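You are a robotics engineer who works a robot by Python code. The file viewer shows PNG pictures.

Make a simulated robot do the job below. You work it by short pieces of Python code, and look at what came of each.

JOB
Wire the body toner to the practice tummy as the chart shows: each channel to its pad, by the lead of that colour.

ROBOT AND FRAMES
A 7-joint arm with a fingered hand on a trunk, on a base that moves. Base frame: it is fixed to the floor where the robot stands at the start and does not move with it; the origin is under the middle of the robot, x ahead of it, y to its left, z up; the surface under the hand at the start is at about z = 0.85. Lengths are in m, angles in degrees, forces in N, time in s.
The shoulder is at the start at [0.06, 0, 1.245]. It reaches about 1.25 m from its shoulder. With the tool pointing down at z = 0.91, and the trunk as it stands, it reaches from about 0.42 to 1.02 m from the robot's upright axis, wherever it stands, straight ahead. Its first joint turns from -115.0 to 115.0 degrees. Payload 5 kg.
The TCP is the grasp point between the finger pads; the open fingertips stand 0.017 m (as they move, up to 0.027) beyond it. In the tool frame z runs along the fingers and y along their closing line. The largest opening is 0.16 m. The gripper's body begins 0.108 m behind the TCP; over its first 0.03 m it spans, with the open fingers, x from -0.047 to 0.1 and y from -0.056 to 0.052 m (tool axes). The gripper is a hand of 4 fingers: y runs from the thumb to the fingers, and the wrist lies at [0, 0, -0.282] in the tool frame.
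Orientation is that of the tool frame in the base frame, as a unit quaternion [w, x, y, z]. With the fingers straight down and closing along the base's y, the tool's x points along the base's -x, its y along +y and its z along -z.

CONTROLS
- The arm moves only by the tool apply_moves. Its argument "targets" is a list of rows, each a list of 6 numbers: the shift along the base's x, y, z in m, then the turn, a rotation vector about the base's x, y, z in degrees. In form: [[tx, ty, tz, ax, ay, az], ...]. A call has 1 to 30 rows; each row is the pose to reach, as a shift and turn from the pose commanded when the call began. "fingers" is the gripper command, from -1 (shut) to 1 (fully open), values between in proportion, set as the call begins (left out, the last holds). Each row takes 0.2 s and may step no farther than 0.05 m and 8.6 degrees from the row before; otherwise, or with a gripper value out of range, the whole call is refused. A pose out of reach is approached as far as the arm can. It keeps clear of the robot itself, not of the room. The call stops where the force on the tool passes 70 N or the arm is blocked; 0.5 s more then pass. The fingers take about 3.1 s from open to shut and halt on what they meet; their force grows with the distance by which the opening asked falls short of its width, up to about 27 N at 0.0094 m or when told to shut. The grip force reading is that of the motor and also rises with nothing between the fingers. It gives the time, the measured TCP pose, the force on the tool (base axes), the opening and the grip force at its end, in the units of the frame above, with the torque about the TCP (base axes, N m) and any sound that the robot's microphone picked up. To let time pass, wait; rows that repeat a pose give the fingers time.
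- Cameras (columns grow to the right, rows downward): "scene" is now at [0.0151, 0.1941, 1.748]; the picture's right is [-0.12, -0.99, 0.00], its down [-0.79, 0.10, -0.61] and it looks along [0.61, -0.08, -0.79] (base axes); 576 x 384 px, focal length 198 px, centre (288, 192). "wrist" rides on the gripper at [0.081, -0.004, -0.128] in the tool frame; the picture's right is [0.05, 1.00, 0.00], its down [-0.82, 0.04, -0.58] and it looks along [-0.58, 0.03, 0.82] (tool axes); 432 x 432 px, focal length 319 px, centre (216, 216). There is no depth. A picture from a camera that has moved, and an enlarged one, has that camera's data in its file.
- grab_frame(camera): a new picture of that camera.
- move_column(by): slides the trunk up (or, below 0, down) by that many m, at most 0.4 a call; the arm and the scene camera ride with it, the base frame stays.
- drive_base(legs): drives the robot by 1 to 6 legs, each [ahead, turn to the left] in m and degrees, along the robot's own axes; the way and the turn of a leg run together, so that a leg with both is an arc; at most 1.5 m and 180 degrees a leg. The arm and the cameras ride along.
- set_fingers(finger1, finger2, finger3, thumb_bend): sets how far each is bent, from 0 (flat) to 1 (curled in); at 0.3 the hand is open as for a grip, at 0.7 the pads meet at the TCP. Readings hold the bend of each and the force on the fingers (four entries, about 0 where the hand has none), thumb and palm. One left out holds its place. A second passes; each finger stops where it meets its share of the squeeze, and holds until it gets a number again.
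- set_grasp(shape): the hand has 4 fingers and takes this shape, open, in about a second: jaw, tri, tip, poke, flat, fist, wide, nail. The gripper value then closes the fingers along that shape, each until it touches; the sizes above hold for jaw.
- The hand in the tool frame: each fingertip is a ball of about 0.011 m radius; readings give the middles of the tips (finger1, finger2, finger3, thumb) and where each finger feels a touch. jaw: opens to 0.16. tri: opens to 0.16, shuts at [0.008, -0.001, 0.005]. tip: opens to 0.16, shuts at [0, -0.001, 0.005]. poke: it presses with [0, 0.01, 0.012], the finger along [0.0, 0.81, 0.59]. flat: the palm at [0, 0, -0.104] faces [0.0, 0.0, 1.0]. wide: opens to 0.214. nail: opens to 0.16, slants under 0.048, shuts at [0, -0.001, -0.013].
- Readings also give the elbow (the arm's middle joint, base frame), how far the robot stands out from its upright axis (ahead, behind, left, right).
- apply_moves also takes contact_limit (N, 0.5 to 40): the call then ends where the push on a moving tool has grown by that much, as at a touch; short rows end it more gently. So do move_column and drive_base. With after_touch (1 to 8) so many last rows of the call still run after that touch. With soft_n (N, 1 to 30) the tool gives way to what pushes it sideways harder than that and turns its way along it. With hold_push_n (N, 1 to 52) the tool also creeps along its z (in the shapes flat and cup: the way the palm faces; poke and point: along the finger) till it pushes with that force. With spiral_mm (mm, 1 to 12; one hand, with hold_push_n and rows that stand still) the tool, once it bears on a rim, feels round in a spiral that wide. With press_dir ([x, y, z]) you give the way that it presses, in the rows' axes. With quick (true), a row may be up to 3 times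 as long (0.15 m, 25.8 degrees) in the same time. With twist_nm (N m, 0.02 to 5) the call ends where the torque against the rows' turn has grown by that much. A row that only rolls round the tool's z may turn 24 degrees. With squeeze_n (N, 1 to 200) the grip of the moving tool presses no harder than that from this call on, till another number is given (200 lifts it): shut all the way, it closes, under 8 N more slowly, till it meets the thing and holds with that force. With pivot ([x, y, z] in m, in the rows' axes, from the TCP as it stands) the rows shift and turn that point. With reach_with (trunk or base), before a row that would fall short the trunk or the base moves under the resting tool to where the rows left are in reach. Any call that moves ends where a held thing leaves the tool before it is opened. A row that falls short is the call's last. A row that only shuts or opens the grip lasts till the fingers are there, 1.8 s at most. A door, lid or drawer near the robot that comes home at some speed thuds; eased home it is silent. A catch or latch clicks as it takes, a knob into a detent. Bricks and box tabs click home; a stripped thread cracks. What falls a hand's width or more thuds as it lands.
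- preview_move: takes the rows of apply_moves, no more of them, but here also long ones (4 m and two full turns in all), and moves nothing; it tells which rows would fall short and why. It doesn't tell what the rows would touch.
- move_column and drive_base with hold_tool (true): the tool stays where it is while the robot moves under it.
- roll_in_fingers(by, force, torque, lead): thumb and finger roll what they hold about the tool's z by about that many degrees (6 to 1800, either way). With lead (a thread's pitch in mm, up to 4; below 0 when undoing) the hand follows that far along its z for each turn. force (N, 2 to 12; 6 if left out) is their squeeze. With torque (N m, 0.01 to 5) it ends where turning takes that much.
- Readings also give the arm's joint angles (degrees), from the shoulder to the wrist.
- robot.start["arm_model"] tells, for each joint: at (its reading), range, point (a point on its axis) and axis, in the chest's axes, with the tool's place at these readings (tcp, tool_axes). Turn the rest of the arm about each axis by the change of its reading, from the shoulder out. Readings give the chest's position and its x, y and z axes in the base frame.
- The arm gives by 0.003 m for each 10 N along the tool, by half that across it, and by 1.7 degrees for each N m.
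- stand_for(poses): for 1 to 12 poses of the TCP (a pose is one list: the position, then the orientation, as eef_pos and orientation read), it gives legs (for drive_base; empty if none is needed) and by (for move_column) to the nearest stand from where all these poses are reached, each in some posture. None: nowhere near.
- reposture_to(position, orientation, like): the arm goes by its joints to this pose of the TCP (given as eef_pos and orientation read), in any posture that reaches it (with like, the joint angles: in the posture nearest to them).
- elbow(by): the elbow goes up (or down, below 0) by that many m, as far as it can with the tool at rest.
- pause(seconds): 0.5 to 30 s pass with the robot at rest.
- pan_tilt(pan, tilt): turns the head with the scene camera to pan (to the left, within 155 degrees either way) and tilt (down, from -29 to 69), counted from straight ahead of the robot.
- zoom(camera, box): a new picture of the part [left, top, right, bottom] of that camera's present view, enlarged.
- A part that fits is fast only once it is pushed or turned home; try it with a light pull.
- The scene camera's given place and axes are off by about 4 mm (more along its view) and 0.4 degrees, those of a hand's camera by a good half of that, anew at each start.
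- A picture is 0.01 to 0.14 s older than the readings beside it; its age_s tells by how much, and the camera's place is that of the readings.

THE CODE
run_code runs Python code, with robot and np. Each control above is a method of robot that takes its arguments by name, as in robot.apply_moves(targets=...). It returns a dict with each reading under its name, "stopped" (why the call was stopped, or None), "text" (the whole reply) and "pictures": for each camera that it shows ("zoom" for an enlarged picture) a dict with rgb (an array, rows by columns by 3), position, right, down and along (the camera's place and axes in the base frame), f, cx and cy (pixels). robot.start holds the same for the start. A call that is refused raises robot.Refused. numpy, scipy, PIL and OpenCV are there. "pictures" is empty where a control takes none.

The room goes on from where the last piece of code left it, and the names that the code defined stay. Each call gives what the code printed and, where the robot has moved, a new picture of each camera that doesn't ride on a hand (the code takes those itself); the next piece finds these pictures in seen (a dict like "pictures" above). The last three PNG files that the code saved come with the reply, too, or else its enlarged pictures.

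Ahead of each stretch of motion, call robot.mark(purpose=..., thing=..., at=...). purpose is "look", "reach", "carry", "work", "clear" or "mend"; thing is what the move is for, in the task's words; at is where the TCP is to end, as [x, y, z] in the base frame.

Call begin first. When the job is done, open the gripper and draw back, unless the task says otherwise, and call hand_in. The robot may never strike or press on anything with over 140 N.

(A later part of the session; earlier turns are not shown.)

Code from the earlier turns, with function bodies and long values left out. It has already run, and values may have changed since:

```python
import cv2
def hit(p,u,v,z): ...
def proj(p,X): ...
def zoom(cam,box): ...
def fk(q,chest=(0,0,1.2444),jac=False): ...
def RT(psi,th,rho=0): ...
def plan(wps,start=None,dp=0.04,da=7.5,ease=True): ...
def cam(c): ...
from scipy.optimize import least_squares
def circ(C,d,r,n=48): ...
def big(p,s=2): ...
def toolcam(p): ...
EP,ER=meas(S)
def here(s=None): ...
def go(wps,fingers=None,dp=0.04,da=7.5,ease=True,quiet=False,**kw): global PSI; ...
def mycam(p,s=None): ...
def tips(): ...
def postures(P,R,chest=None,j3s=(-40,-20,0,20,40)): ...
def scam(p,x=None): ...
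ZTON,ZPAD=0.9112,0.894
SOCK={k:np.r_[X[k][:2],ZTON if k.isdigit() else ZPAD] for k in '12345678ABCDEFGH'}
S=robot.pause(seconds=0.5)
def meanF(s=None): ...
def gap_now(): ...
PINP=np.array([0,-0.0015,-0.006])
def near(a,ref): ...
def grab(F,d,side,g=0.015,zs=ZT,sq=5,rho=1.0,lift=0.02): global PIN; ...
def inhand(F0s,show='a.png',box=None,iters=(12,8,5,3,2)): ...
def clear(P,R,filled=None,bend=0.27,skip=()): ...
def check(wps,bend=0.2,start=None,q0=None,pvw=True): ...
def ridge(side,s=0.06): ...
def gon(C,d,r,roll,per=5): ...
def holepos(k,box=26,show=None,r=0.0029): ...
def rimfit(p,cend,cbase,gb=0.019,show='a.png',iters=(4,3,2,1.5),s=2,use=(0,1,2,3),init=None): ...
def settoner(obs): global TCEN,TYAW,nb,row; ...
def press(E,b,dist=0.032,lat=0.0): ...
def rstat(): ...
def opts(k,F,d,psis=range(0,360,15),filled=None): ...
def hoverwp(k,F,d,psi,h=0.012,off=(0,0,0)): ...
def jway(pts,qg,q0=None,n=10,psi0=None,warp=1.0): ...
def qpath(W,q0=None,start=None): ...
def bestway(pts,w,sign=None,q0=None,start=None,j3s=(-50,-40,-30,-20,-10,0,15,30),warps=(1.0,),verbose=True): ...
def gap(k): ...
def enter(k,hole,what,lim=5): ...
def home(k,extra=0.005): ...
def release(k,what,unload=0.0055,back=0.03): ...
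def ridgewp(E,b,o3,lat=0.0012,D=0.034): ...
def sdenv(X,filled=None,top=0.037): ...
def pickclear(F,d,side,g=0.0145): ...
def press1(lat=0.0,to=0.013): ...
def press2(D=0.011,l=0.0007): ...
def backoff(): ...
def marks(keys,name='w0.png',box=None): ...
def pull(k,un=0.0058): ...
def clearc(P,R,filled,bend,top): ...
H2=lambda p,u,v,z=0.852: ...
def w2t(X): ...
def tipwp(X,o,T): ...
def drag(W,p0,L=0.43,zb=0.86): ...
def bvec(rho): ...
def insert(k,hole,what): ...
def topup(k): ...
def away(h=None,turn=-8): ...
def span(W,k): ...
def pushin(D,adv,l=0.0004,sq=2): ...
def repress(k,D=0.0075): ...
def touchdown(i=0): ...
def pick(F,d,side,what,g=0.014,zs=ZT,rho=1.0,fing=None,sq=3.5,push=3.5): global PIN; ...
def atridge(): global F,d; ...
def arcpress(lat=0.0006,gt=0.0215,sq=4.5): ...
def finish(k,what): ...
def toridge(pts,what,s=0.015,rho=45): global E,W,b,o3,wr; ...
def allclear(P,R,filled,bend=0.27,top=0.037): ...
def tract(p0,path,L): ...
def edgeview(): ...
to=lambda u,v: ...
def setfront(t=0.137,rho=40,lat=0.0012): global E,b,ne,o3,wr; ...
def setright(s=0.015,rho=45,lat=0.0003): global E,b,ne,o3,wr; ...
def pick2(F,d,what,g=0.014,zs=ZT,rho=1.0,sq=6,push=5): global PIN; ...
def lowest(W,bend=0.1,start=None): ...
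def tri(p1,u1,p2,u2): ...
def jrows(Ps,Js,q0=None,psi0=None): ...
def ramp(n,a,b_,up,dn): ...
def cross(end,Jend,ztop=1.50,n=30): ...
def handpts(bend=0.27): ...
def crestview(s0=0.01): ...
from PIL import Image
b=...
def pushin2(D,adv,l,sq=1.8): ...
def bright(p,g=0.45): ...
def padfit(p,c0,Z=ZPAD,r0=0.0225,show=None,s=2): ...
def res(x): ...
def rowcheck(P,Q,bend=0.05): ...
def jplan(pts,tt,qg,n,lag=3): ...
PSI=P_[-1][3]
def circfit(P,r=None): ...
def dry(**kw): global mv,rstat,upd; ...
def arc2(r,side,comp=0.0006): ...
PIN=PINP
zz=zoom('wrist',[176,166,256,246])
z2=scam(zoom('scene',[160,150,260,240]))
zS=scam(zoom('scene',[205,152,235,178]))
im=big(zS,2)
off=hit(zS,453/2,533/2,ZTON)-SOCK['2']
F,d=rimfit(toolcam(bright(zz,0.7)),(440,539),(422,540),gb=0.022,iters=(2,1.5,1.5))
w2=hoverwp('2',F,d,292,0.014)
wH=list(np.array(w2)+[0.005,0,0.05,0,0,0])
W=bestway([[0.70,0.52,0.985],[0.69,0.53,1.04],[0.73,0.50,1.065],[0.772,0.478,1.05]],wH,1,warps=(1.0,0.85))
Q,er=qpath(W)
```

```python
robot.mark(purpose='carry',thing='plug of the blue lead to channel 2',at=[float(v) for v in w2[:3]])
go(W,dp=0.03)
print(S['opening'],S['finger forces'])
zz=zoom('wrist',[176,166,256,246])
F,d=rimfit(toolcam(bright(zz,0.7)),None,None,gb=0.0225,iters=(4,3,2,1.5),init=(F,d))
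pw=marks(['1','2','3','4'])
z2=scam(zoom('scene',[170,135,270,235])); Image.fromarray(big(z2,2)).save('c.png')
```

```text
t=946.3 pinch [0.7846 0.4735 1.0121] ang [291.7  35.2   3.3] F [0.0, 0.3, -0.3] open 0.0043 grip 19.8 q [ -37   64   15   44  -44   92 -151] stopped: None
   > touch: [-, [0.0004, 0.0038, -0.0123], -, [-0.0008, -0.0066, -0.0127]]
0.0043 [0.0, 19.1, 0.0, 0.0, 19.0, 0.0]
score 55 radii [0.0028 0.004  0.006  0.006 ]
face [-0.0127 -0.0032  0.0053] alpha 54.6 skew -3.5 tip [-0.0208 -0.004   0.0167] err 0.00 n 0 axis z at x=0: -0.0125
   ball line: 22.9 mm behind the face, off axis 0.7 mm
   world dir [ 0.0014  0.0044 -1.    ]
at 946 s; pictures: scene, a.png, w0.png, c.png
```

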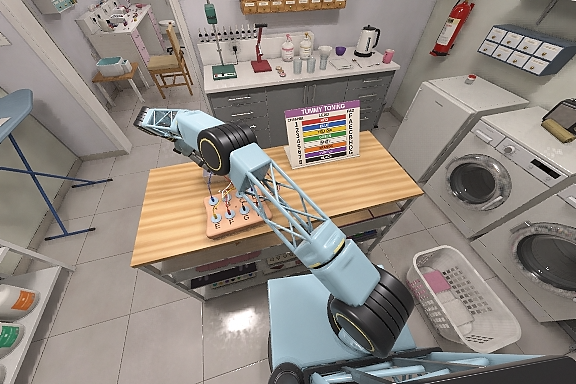

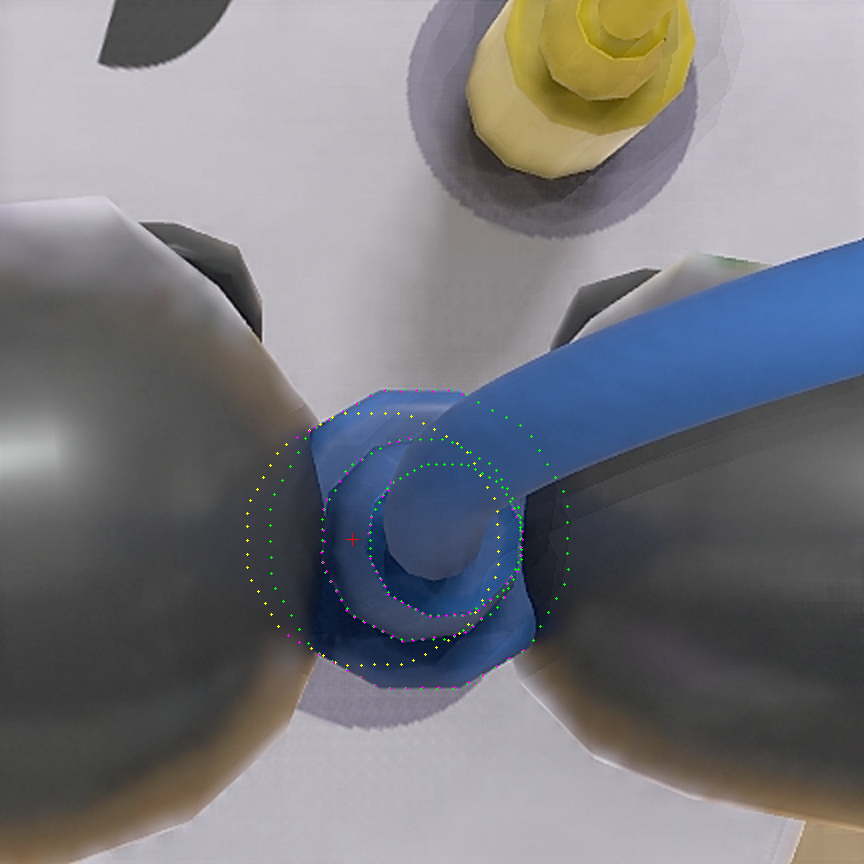

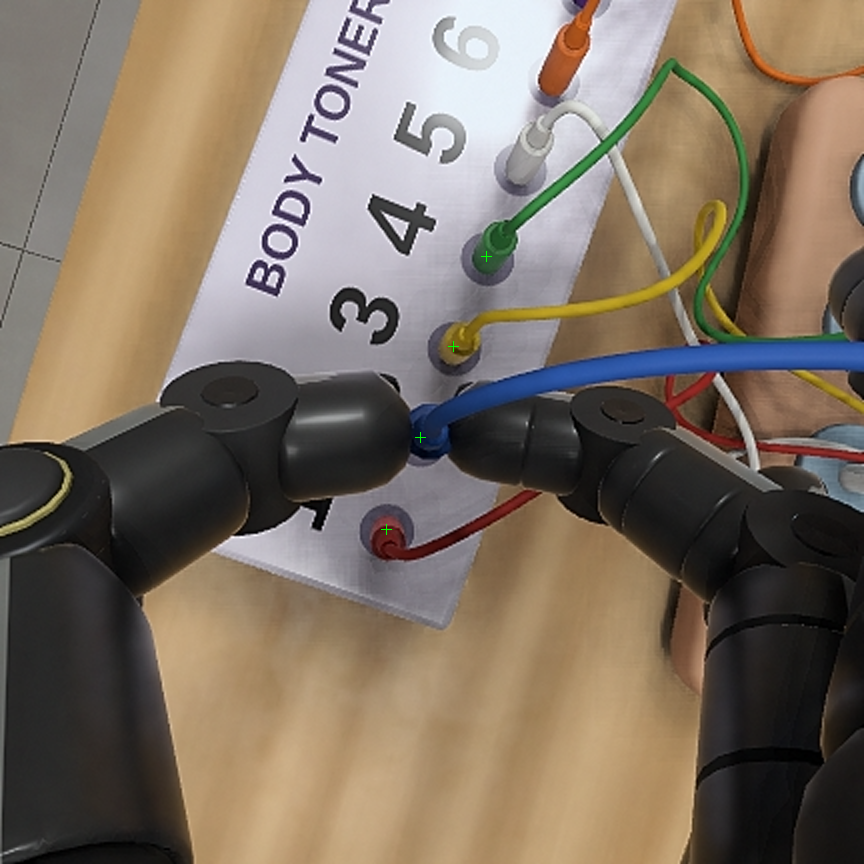

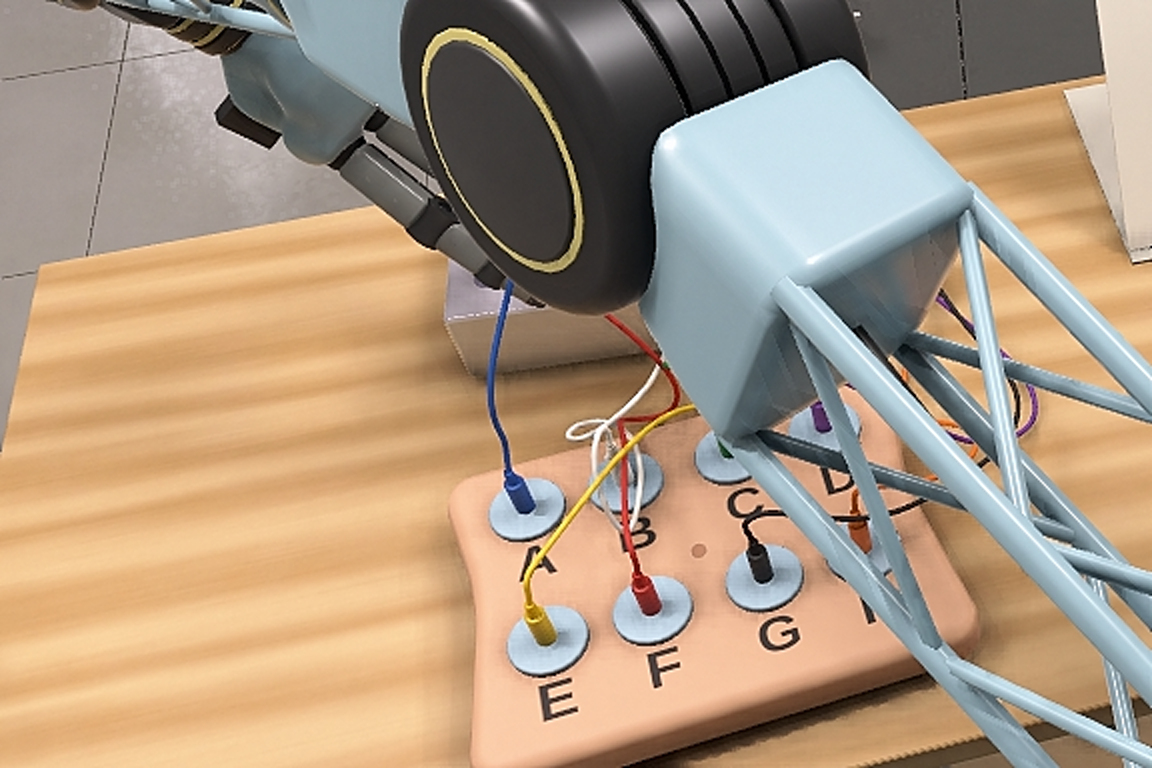

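```python
w2=hoverwp('2',F,d,near(290,PSI),0.014)
W=[list(np.array(w2)+[0.003,0,0.025,0,0,0]),w2];print(check(W,bend=0.05))
go(W,dp=0.016)
print(S['opening'],S['finger forces'])
zz=zoom('wrist',[176,166,256,246])
F,d=rimfit(toolcam(bright(zz,0.7)),None,None,gb=0.0225,iters=(3,2,1.5),init=(F,d))
pw=marks(['1','2','3','4'])
z7=mycam(zoom('wrist',[130,125,320,315]));Image.fromarray(big(z7)).save('c.png')
```

```text
clear min (0.0221, 'th/plug1') at row 2 of 2 end (0.0221, 'th/plug1') | q end [ -37   67   15   45  -43   91 -148] max dq 2.0 ik err 0.0000 elbow [0.43 0.3  1.3 ]
[  0.779   0.474   0.962 290.     35.413   3.485] 2 rows: every row is in reach
True
t=947.9 pinch [0.7788 0.4736 0.9621] ang [290.1  35.3   3.4] F [0.9, 0.1, 0.0] open 0.0043 grip 20.3 q [ -37   66   14   46  -43   90 -147] stopped: None
   > touch: [-, [-0.0009, 0.0037, -0.0117], -, [-0.0006, -0.0072, -0.0127]]
0.0043 [0.0, 19.2, 0.0, 0.0, 19.1, 0.0]
score 50 radii [0.0028 0.004  0.006  0.006 ]
face [-0.0128 -0.0032  0.0055] alpha 54.7 skew -3.4 tip [-0.0208 -0.004   0.0169] err 0.00 n 0 axis z at x=0: -0.0125
   ball line: 23.1 mm behind the face, off axis 0.7 mm
   world dir [ 0.0013 -0.0004 -1.    ]
at 948 s; pictures: scene, a.png, w0.png, c.png
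```

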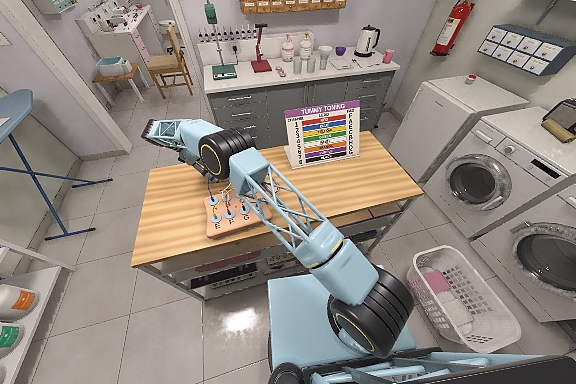

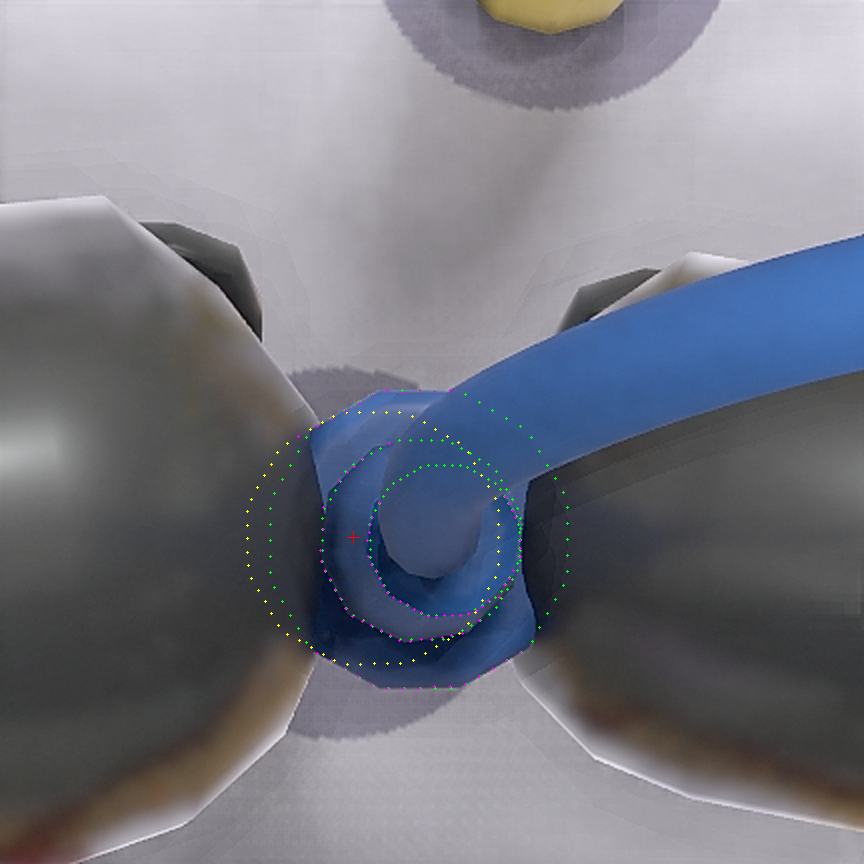

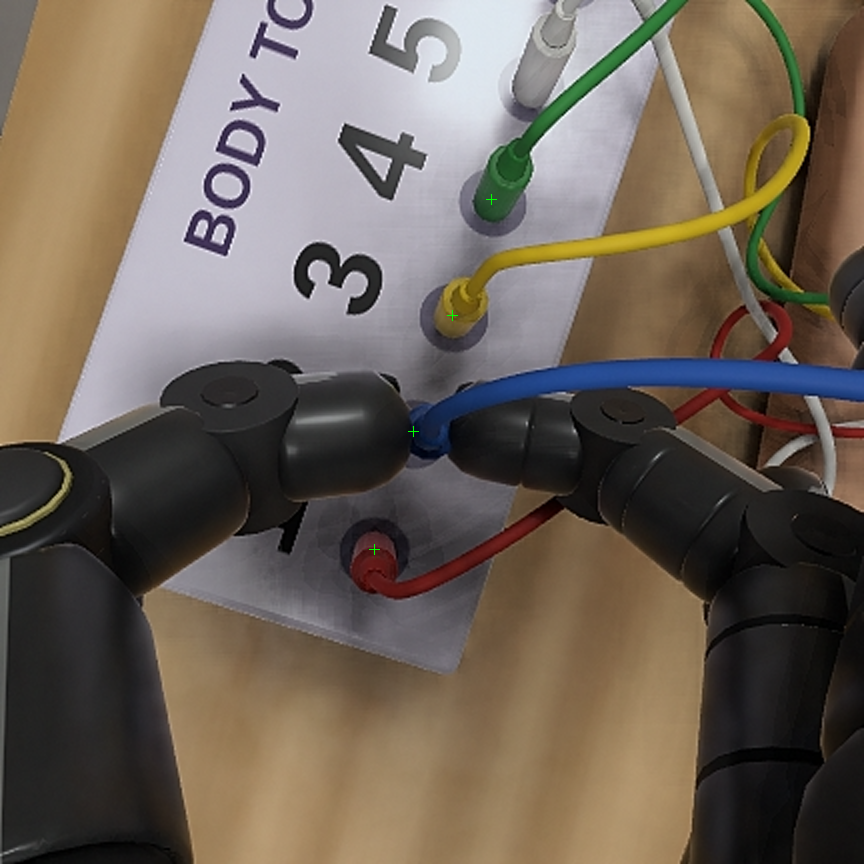

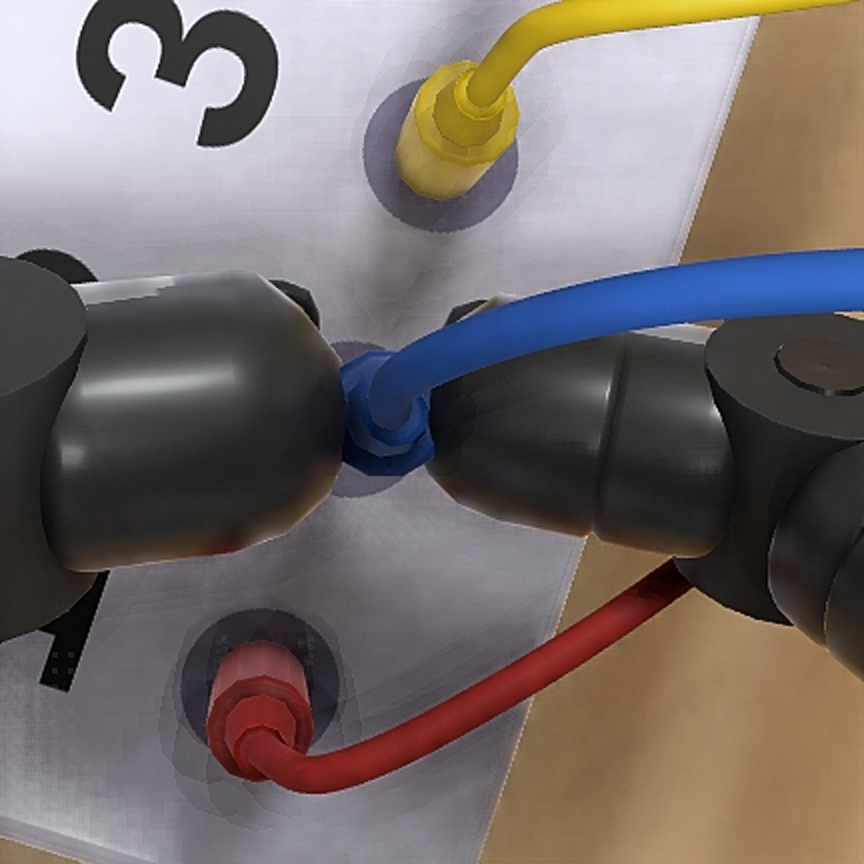

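```python
zc=mycam(zz)
P_=np.array([hit(zc,u/2,v/2,ZTON) for u,v in ((290,374),(335,367),(380,372),(415,385),(288,732),(338,740),(390,732),(425,718),(460,693))])[:,:2]
sol=least_squares(lambda x:np.linalg.norm(P_-x[:2],axis=1)-x[2],[*SOCK['2'][:2],0.01]);off=sol.x[:2]-SOCK['2'][:2];print(off,sol.x[2])
mid=(hit(z7,440/2,155/2,ZTON)+hit(z7,260/2,686/2,ZTON))/2-SOCK['2'];print('from neighbours',mid)
assert np.linalg.norm(off-mid[:2])<0.0008 and np.linalg.norm(off)<0.002
k='2';what='plug of the blue lead in channel 2'
if insert(k,SOCK[k]+np.r_[(off+mid[:2])/2,0],what): finish(k,what)
print(here(),S['opening'])
pw=mycam(cam('wrist')); Image.fromarray(big(pw)).save('b.png')
z2=scam(zoom('scene',[170,135,270,235])); Image.fromarray(big(z2,2)).save('c.png')
```

```text
[-0.0006  0.0006] 0.010062429312842465
from neighbours [-0.0005  0.0006  0.    ]
tip off [-0.3  0.1  4.3]
stopped face above 5.8 mm side [0.1 0.7] F [0.2, 0.1, 1.0] [0.0, 20.4, 0.0, 0.0, 20.3, 0.0] [None, [0.0004, 0.0058, -0.0121], None, [-0.0015, -0.0067, -0.0125]] False
stopped face above -0.9 F [-0.7, -0.5, 1.6] snap True
pressed [ 1.87 -1.83 12.58] face above -0.9 False [0.0, 26.2, 0.0, 0.1, 27.4, 0.0] [None, [0.0001, 0.0054, -0.0124], None, [-0.0021, -0.0073, -0.0117]] [0.27, 0.74, 0.27, 0.59]
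pull from 3.8 N: stopped in row 4: the force on the tool changed by as much as was asked; the commanded pose now lies on the row's line, as far along as the tool got [0.8, -0.8, -0.2] rose 0.9
open 0.0242 [0.6, 0.2, -0.2] [0.0, 0.0, 0.0, 0.1, 0.0, 0.0]
[  0.7787   0.4753   0.9341 290.1795  35.3037   3.2136] 0.0242
at 957 s; pictures: scene, b.png, c.png
```

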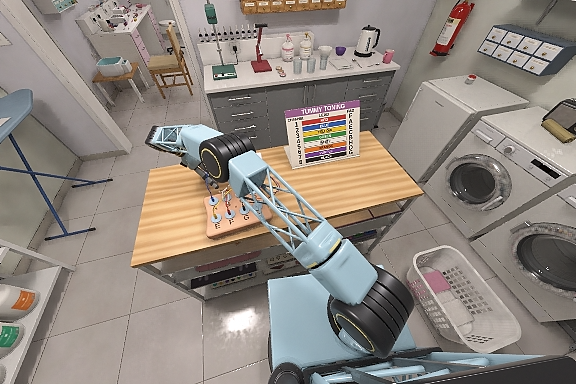

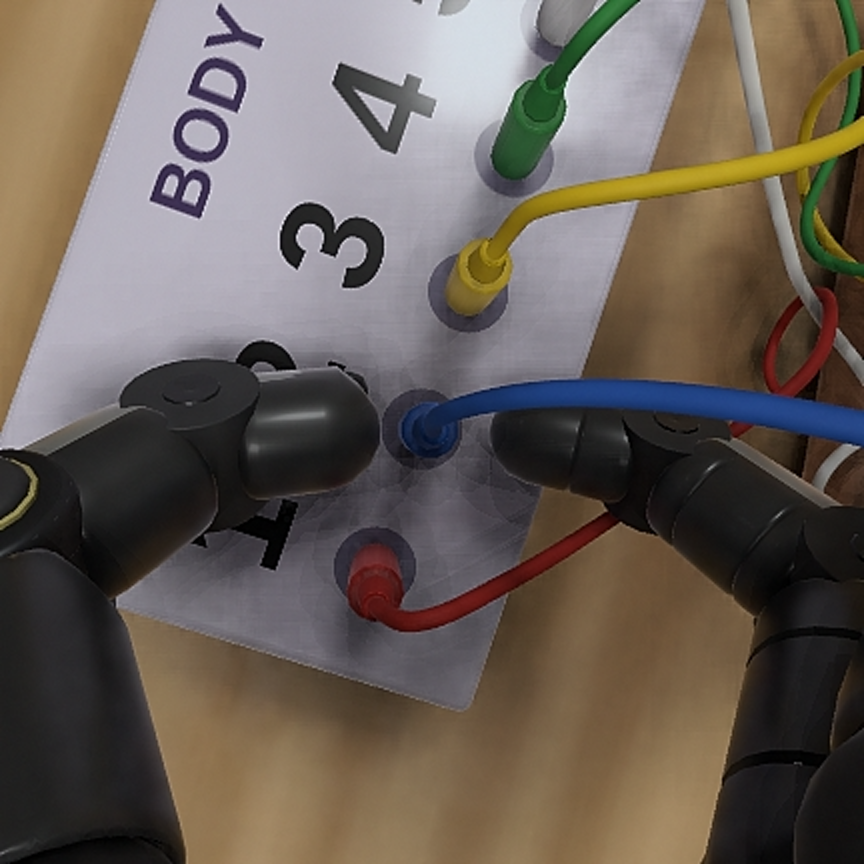

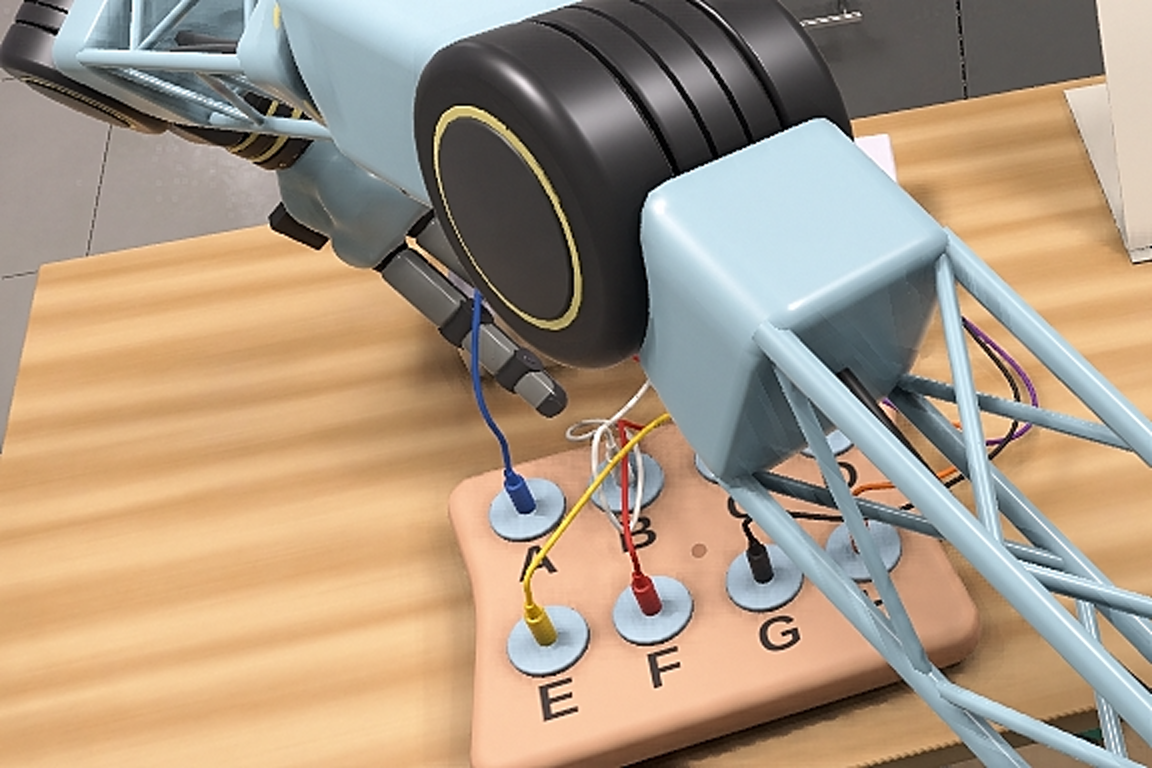

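```python
PIN=PINP;h=here();print(tips().round(3))
def hidden(q):
    Pj=fk(q,S['chest position'],True)[3];c=np.array(cam0);out=[]
    for k in SOCK:
        X=SOCK[k]+[0,0,0.01];T=c+np.outer(np.linspace(0,1,80),X-c);m=9
        for a,b_,r in ((Pj[1],Pj[3],0.075),(Pj[3],Pj[3]+1e-4,0.105),(Pj[3],Pj[5],0.07)):
            t=np.clip((T-a)@(b_-a)/((b_-a)@(b_-a)),0,1);m=min(m,np.linalg.norm(T-a-np.outer(t,b_-a),axis=1).min()-r)
        if m<0: out.append(k)
    return ''.join(out)
cam0=cam('scene')['position'];print('now hidden',hidden(np.array(S['joint angles'])))
p1=h[:3]-ER[:,2]*0.026
for end in ([0.50,0.76,1.04,245,5,0],[0.44,0.78,1.04,250,5,0],[0.40,0.78,1.05,255,5,0]):
    W=[list(p1)+list(h[3:]),[0.765,0.503,0.99,287,34,3],[0.735,0.555,1.012,272,26,2],[0.67,0.635,1.025,255,14,1],end]
    Q,er=qpath(W);print(end,np.round(Q[-1]).astype(int),'err %.4f'%er,'hidden',hidden(Q[-1]),fk(Q[-1],S['chest position'],True)[3][3].round(2))
print(check(W,bend=0.02))
P,_=plan(W,ease=False,dp=0.02)
for p_ in P[:12]:
    R=RT(*p_[3:]);t=p_[:3]-R@PIN;print(np.round(p_,3),[np.round(t+R@np.array(S['fingertips'][i]),3) for i in (0,2)],clear(t,R,bend=0.02))
```

```text
[[0.673 0.409 0.957]
 [0.757 0.466 0.934]
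 [0.653 0.454 0.924]
 [0.799 0.483 0.933]]
now hidden 12345678BCDGH
[0.5, 0.76, 1.04, 245, 5, 0] [-58  79  83   4 -83 109 -93] err 0.0338 hidden EF [0.28 0.44 1.23]
[0.44, 0.78, 1.04, 250, 5, 0] [-60  79  78   8 -76 110 -91] err 0.0425 hidden E [0.27 0.45 1.23]
[0.4, 0.78, 1.05, 255, 5, 0] [-62  78  72   5 -68 112 -97] err 0.0602 hidden E [0.25 0.45 1.23]
clear min (0.0102, 'th/plug1') at row 1 of 15 end (0.2016, 'f3/table') | q end [-62  78  72   5 -68 112 -97] max dq 36.0 ik err 0.0602 elbow [0.25 0.45 1.23]
[  0.4    0.78   1.05 255.     5.     0.  ] 15 rows: every row is in reach
True
[  0.776   0.482   0.944 290.179  35.304   3.214] [array([0.67 , 0.42 , 0.973]), array([0.65 , 0.466, 0.94 ])] (0.0056, 'f2/plug2')
[  0.773   0.49    0.961 289.842  35.171   3.191] [array([0.666, 0.429, 0.99 ]), array([0.646, 0.475, 0.957])] (0.0099, 'th/plug1')
[  0.769   0.497   0.979 288.464  34.615   3.098] [array([0.66 , 0.438, 1.008]), array([0.642, 0.484, 0.975])] (0.0243, 'th/plug1')
[  0.762   0.508   0.994 285.865  33.476   2.923] [array([0.651, 0.453, 1.022]), array([0.635, 0.501, 0.99 ])] (0.0383, 'th/plug1')
[  0.754   0.523   1.002 281.27   31.15    2.611] [array([0.639, 0.477, 1.028]), array([0.626, 0.528, 0.999])] (0.0499, 'th/plug1')
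[  0.744   0.54    1.008 276.233  28.445   2.274] [array([0.626, 0.503, 1.032]), array([0.618, 0.556, 1.005])] (0.0621, 'th/plug1')
[  0.734   0.556   1.012 271.73   25.834   1.983] [array([0.613, 0.528, 1.035]), array([0.609, 0.582, 1.01 ])] (0.0752, 'th/plug1')
[  0.723   0.572   1.016 267.554  23.274   1.748] [array([0.6  , 0.552, 1.036]), array([0.601, 0.607, 1.014])] (0.0885, 'th/plug1')
[  0.712   0.588   1.018 263.339  20.648   1.532] [array([0.587, 0.576, 1.037]), array([0.592, 0.632, 1.018])] (0.1005, 'th/plug1')
[  0.7     0.603   1.02  259.524  18.138   1.336] [array([0.575, 0.599, 1.038]), array([0.584, 0.656, 1.021])] (0.1135, 'th/plug1')
[  0.687   0.618   1.023 256.57   15.932   1.166] [array([0.562, 0.62 , 1.039]), array([0.574, 0.677, 1.024])] (0.1276, 'th/plug1')
[  0.673   0.632   1.025 255.061  14.269   1.026] [array([0.548, 0.637, 1.04 ]), array([0.561, 0.693, 1.026])] (0.143, 'th/plug1')
at 957 s; pictures: scene
```

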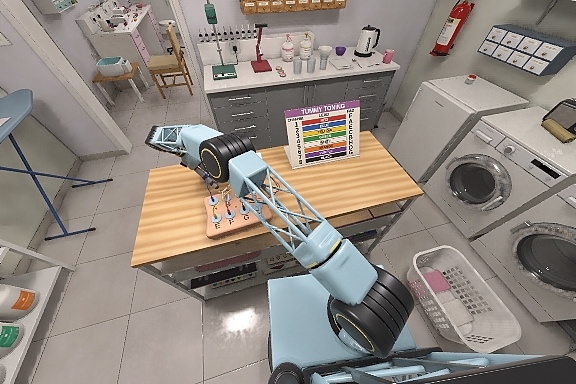

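```python
for end in ([0.52,0.74,1.05,258,-12,0],[0.46,0.77,1.04,262,-12,0],[0.42,0.78,1.04,265,-12,0]):
    W=[list(p1)+list(h[3:]),[0.765,0.503,0.988,287,32,3],[0.738,0.55,1.005,277,20,2],[0.675,0.625,1.02,267,3,0],end]
    Q,er=qpath(W);print(end,np.round(Q[-1]).astype(int),'min elbow %.0f'%Q[:,3].min(),'err %.4f'%er,'hidden',hidden(Q[-1]),fk(Q[-1],S['chest position'],True)[3][3].round(2))
W[-1]=[0.46,0.77,1.04,262,-12,0]
print(check(W,bend=0.02))
P,_=plan(W,ease=False,dp=0.02)
for p_ in P[:11]:
    R=RT(*p_[3:]);t=p_[:3]-R@PIN;print(np.round(p_,3),[np.round(t+R@np.array(S['fingertips'][i]),3) for i in (0,2)],clear(t,R,bend=0.02))
```

```text
[0.52, 0.74, 1.05, 258, -12, 0] [-42  47  28  70 -20  56 -99] min elbow 35 err 0.0000 hidden 12345678CDGH [0.34 0.28 1.46]
[0.46, 0.77, 1.04, 262, -12, 0] [-45  47  28  72 -20  55 -98] min elbow 35 err 0.0000 hidden 12345678BCDFGH [0.32 0.29 1.46]
[0.42, 0.78, 1.04, 265, -12, 0] [-47  46  29  74 -21  54 -98] min elbow 35 err 0.0000 hidden 12345678ABCDFGH [0.31 0.3  1.46]
clear min (0.009, 'th/plug1') at row 1 of 14 end (0.1815, 'f1/table') | q end [-45  47  28  72 -20  55 -98] max dq 7.0 ik err 0.0000 elbow [0.32 0.29 1.46]
[  0.46   0.77   1.04 262.   -12.     0.  ] 14 rows: every row is in reach
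True
[  0.776   0.482   0.944 290.179  35.304   3.214] [array([0.67 , 0.42 , 0.973]), array([0.65 , 0.466, 0.939])] (0.0055, 'f2/plug2')
[  0.773   0.49    0.961 289.818  34.938   3.191] [array([0.666, 0.429, 0.99 ]), array([0.646, 0.475, 0.957])] (0.0097, 'th/plug1')
[  0.769   0.497   0.979 288.356  33.434   3.095] [array([0.66 , 0.438, 1.007]), array([0.642, 0.485, 0.975])] (0.0237, 'th/plug1')
[  0.762   0.509   0.992 285.777  30.656   2.902] [array([0.651, 0.454, 1.018]), array([0.634, 0.503, 0.989])] (0.0366, 'th/plug1')
[  0.753   0.525   0.998 282.121  26.471   2.57 ] [array([0.639, 0.476, 1.022]), array([0.625, 0.528, 0.997])] (0.0472, 'th/plug1')
[  0.743   0.542   1.003 278.562  22.118   2.198] [array([0.626, 0.498, 1.024]), array([0.616, 0.553, 1.003])] (0.0591, 'th/plug1')
[  0.733   0.557   1.007 275.764  18.174   1.806] [array([0.614, 0.519, 1.026]), array([0.607, 0.575, 1.008])] (0.0729, 'th/plug1')
[  0.721   0.573   1.01  273.257  14.299   1.319] [array([0.601, 0.538, 1.026]), array([0.596, 0.596, 1.013])] (0.0874, 'th/plug1')
[  0.71    0.588   1.014 270.975  10.558   0.806] [array([0.587, 0.557, 1.026]), array([0.585, 0.616, 1.017])] (0.1007, 'th/plug1')
[  0.697   0.603   1.016 269.037   7.158   0.355] [array([0.574, 0.576, 1.026]), array([0.574, 0.635, 1.02 ])] (0.1149, 'th/plug1')
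[  0.684   0.617   1.019 267.58    4.33    0.059] [array([0.559, 0.592, 1.027]), array([0.561, 0.652, 1.024])] (0.1298, 'th/plug1')
at 957 s; pictures: scene
```

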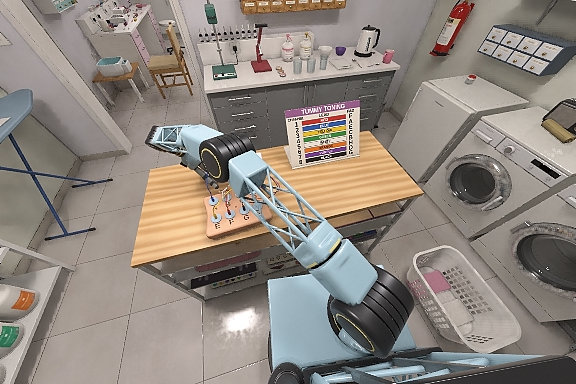

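```python
for end in ([0.46,0.77,1.02,262,-2,0],[0.42,0.79,1.0,265,-2,0],[0.38,0.80,1.0,268,-1,0],[0.34,0.80,1.0,272,1,0],[0.30,0.80,1.0,275,3,0]):
    W=[list(p1)+list(h[3:]),[0.765,0.503,0.988,287,32,3],[0.738,0.55,1.005,277,20,2],[0.66,0.63,1.02,270,7,0],end]
    Q,er=qpath(W);print(end,np.round(Q[-1]).astype(int),'min elbow %.0f'%Q[:,3].min(),'err %.4f'%er,'hidden',hidden(Q[-1]),fk(Q[-1],S['chest position'],True)[3][3].round(2))
```

```text
[0.46, 0.77, 1.02, 262, -2, 0] [-50  53  26  61 -22  68 -98] min elbow 35 err 0.0000 hidden 12345678ABCDEFGH [0.32 0.34 1.41]
[0.42, 0.79, 1.0, 265, -2, 0] [-52  54  27  62 -23  67 -98] min elbow 35 err 0.0000 hidden 1234567ABCDEFGH [0.31 0.35 1.41]
[0.38, 0.8, 1.0, 268, -1, 0] [-55  54  27  62 -23  67 -97] min elbow 35 err 0.0000 hidden 123456ABCDEFGH [0.29 0.36 1.41]
[0.34, 0.8, 1.0, 272, 1, 0] [-57  53  28  64 -24  69 -98] min elbow 35 err 0.0000 hidden 12345ABCDEFGH [0.27 0.37 1.41]
[0.3, 0.8, 1.0, 275, 3, 0] [-60  53  28  65 -24  71 -98] min elbow 35 err 0.0000 hidden 123ABCDEFGH [0.26 0.37 1.41]
at 957 s; pictures: none, as the robot has not moved
```

```python
W=[list(p1)+list(h[3:]),[0.765,0.503,0.988,287,32,3],[0.738,0.55,1.005,277,20,2],[0.675,0.62,1.035,268,8,0]]
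print(check(W,bend=0.02))
robot.mark(purpose='clear',thing='blue lead in channel 2',at=[0.675,0.62,1.035])
go(W,dp=0.02)
pw=mycam(cam('wrist')); Image.fromarray(big(pw)).save('b.png')
z2=scam(zoom('scene',[130,125,270,245])); Image.fromarray(big(z2,2)).save('c.png')
```

```text
clear min (0.0083, 'th/plug1') at row 1 of 7 end (0.146, 'th/plug1') | q end [ -38   59   24   47  -25   84 -122] max dq 6.0 ik err 0.0000 elbow [0.4  0.29 1.37]
[  0.675   0.62    1.035 268.      8.      0.   ] 7 rows: every row is in reach
True
t=960.6 pinch [0.6751 0.6198 1.0351] ang [267.9   8.1   0.2] F [-0.3, -0.3, 0.0] open 0.0237 grip 0.0 q [ -38   59   24   47  -25   84 -122] stopped: None
at 961 s; pictures: scene, b.png, c.png
```

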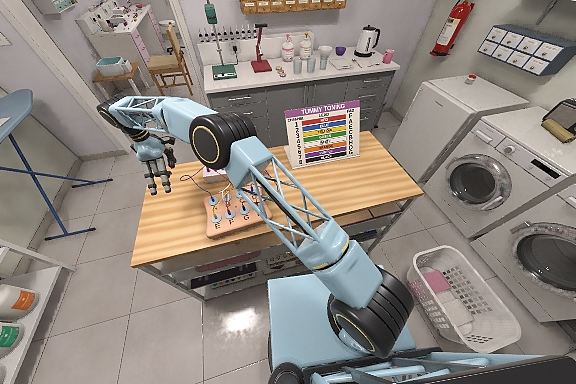

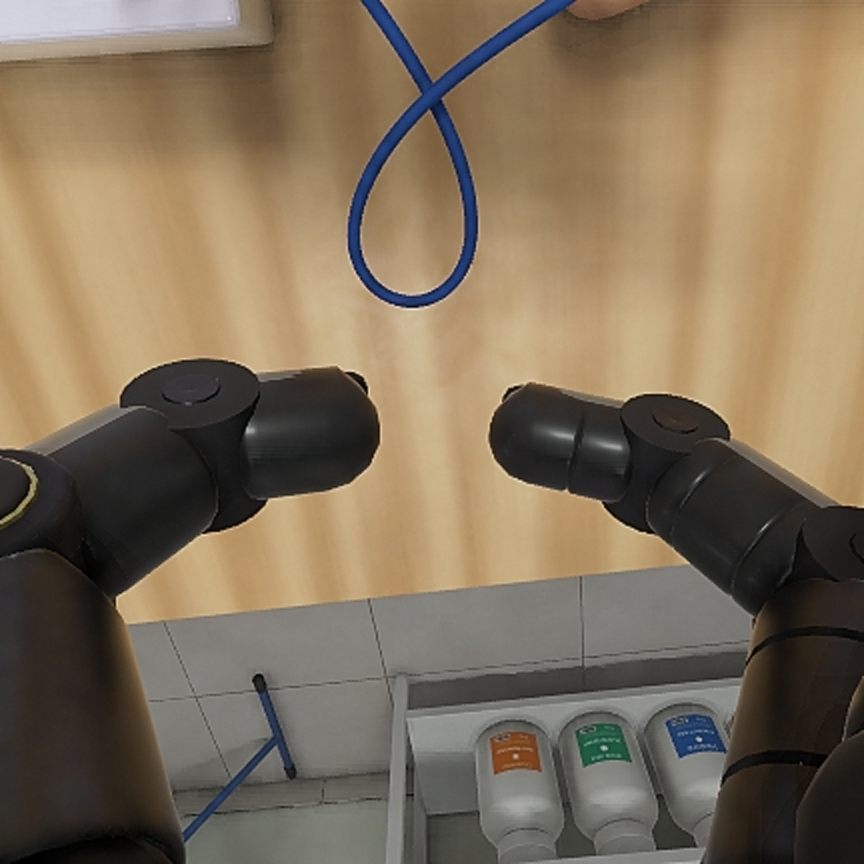

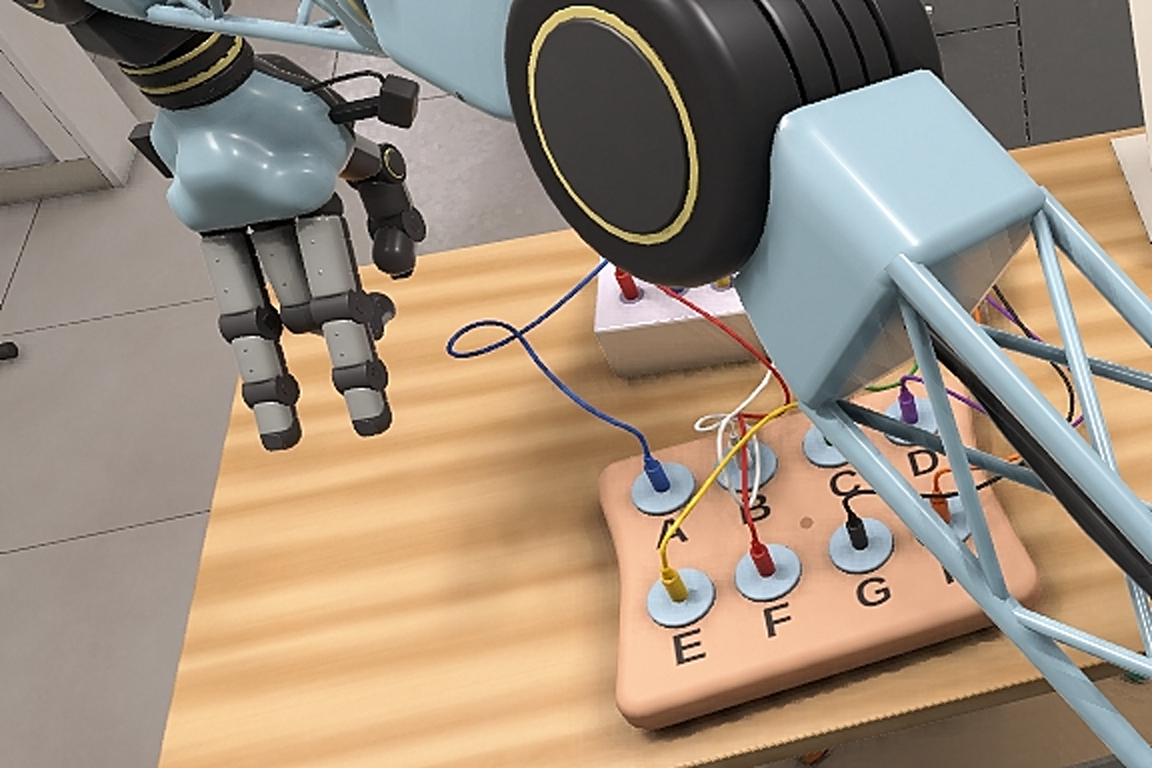

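```python
W=[[0.635,0.56,1.115,260,3,0],[0.58,0.33,1.15,240,0,0],[0.55,0.0,1.12,212,0,0]]
Q,er=qpath(W);print(np.round(Q[-1]).astype(int),er,'hidden',hidden(Q[-1]),[fk(q,S['chest position'],True)[3][3].round(2) for q in Q[::4]])
okw=check(W,bend=0.02);print(okw)
if okw and not hidden(Q[-1]):
    robot.mark(purpose='clear',thing='body toner and practice tummy',at=[0.55,0.0,1.12])
    go(W,fingers=1,dp=0.04)
    Image.fromarray(big(zoom('scene',[175,140,305,245]),2)).save('a.png')
    Image.fromarray(big(zoom('scene',[200,145,268,190]),2)).save('b.png')
    Image.fromarray(big(zoom('scene',[200,180,275,230]),2)).save('c.png')
```

```text
[   9    6   10  121   -1   53 -121] 3.830377450257547e-05 hidden  [array([0.4 , 0.29, 1.37]), array([0.35, 0.17, 1.52]), array([0.27, 0.08, 1.59]), array([0.2 , 0.03, 1.63]), array([0.15, 0.  , 1.64])]
clear min (0.1626, 'th/plug1') at row 1 of 18 end (0.2346, 'f3/plugH') | q end [   9    6   10  121   -1   53 -121] max dq 7.0 ik err 0.0000 elbow [ 0.15 -0.01  1.64]
[  0.55   0.     1.12 212.     0.     0.  ] 18 rows: every row is in reach
True
t=965.5 pinch [ 0.5489 -0.001   1.1196] ang [212.3  -0.1   0.1] F [0.3, 1.0, 0.4] open 0.159 grip 0.0 q [  10    6   10  121   -1   53 -121] stopped: None
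at 965 s; pictures: scene, a.png, b.png, c.png
```

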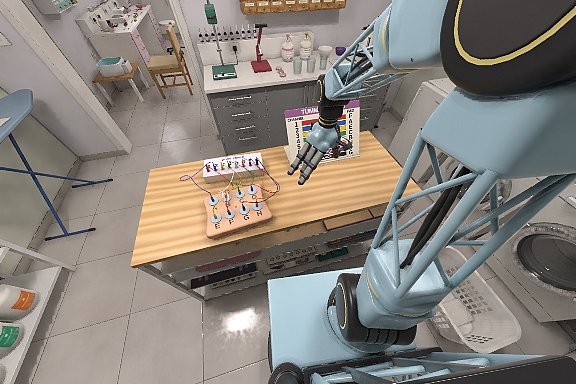

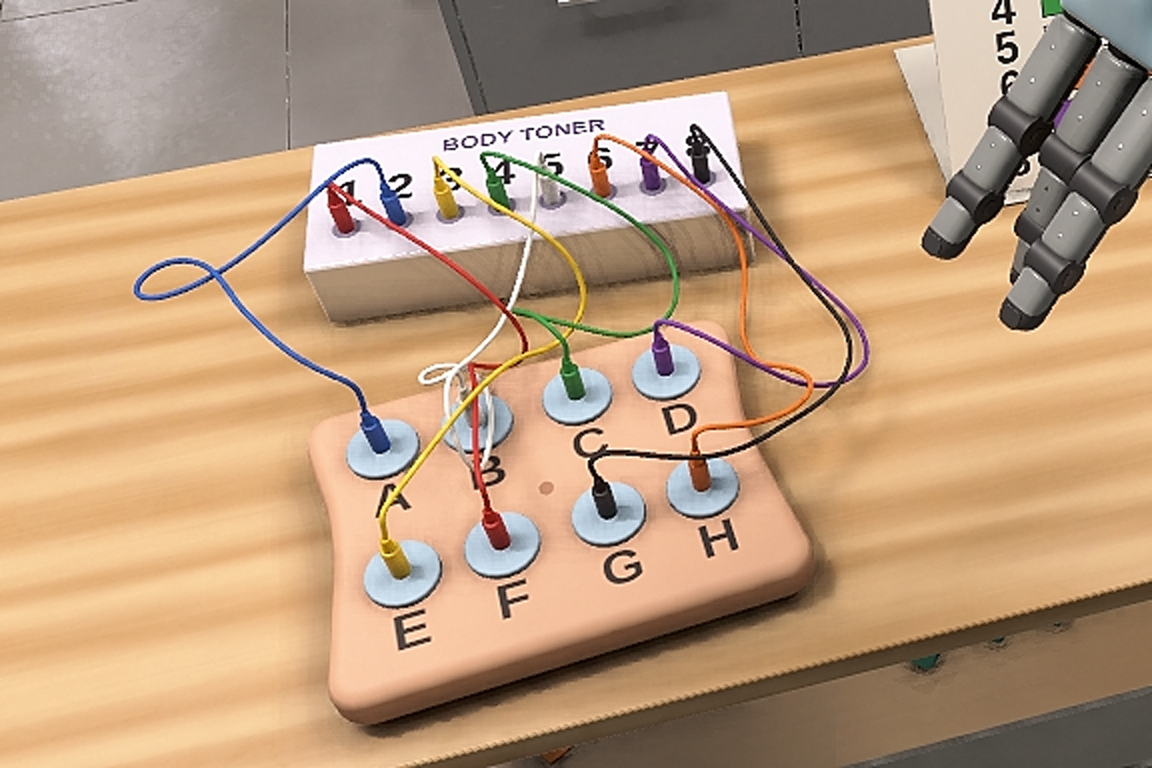

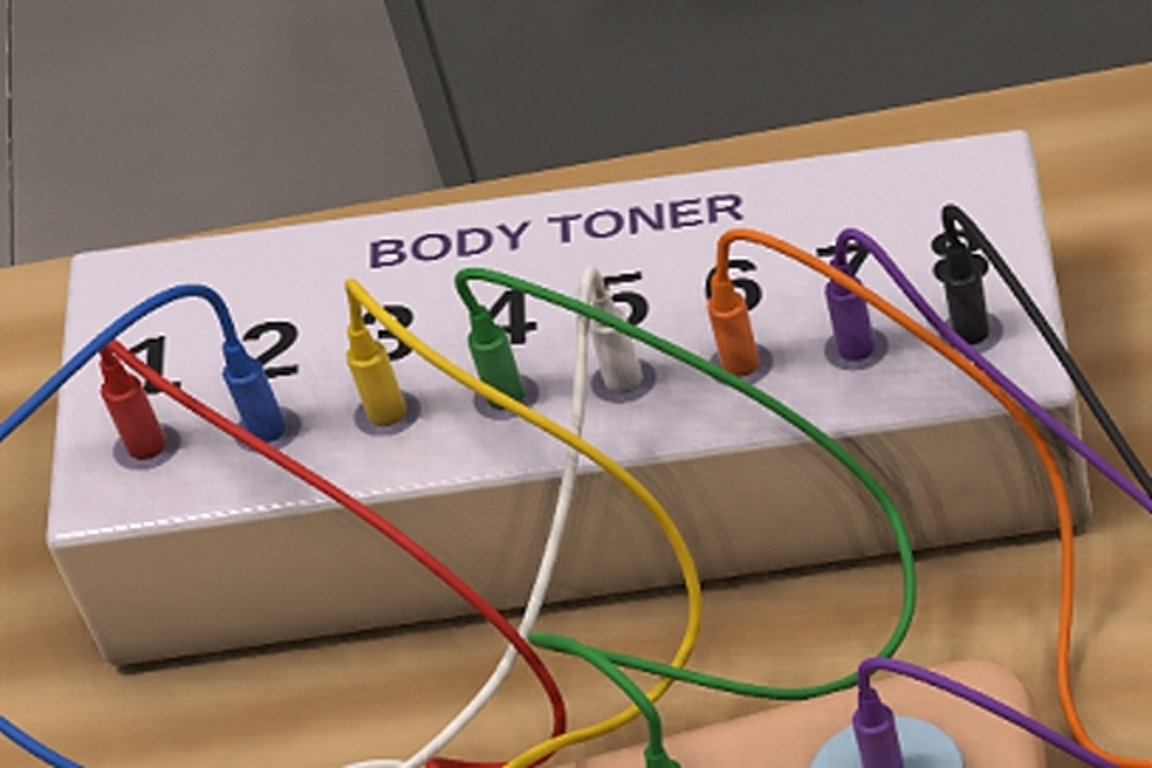

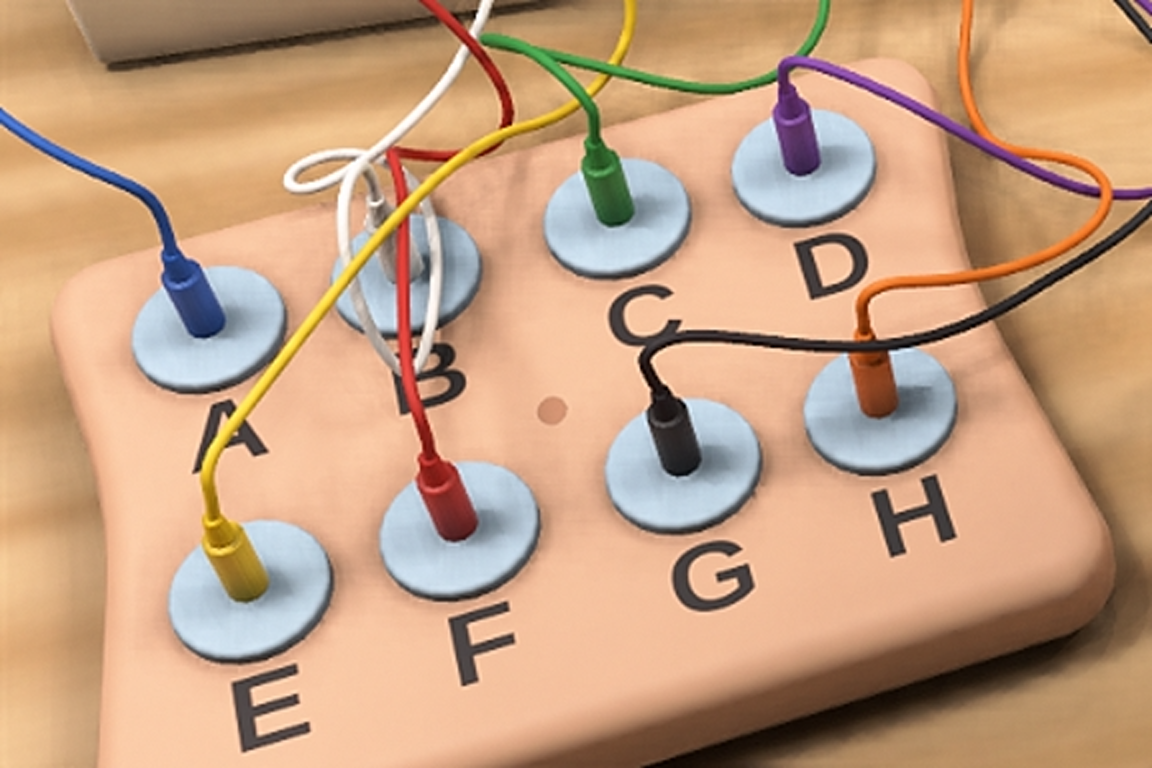

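```python
tiles=[];sc=scam(cam('scene'))
for k in '12345678ABCDEFGH':
    u_=proj(sc,SOCK[k]+[0,0,0.012]);zq=scam(zoom('scene',[u_[0]-15,u_[1]-10,u_[0]+15,u_[1]+10]));im=big(bright(zq,0.8),2)
    for t,r in ((0,0.006),(0.026,0.006),(0.036,0.0028)):
        for q_ in proj(zq,circ(SOCK[k]+[0,0,t],np.array([0,0,1.]),r,20))*2: cv2.circle(im,(int(q_[0]),int(q_[1])),2,(0,255,255),-1)
    tiles.append(cv2.resize(im[184:584,416:736],(288,360)))
Image.fromarray(np.vstack([np.hstack(tiles[i:i+4]) for i in (0,4)])).save('a.png')
Image.fromarray(np.vstack([np.hstack(tiles[i:i+4]) for i in (8,12)])).save('b.png')
s0=robot.start['pictures']['scene'];im=big(s0,3)
zq=scam(zoom('scene',[175,140,305,245]))
pts_=[hit(zq,u/2,v/2,Z) for u,v,Z in ((305,270,ZTON),(315,145,ZTON),(727,93,ZTON),(748,205,ZTON))]+[SOCK[k] for k in 'ADEH']
for X in pts_:
    u_=proj(scam(s0),X)*3;cv2.drawMarker(im,(int(u_[0]),int(u_[1])),(255,0,0),0,9)
Image.fromarray(cv2.resize(im[330:810,400:1150],None,fx=1.5,fy=1.5,interpolation=cv2.INTER_CUBIC)).save('c.png')
print([np.round(X,3) for X in pts_[:4]])
```

```text
[array([0.739, 0.533, 0.911]), array([0.867, 0.543, 0.911]), array([0.886, 0.236, 0.911]), array([0.763, 0.226, 0.911])]
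at 965 s; pictures: a.png, b.png, c.png
```

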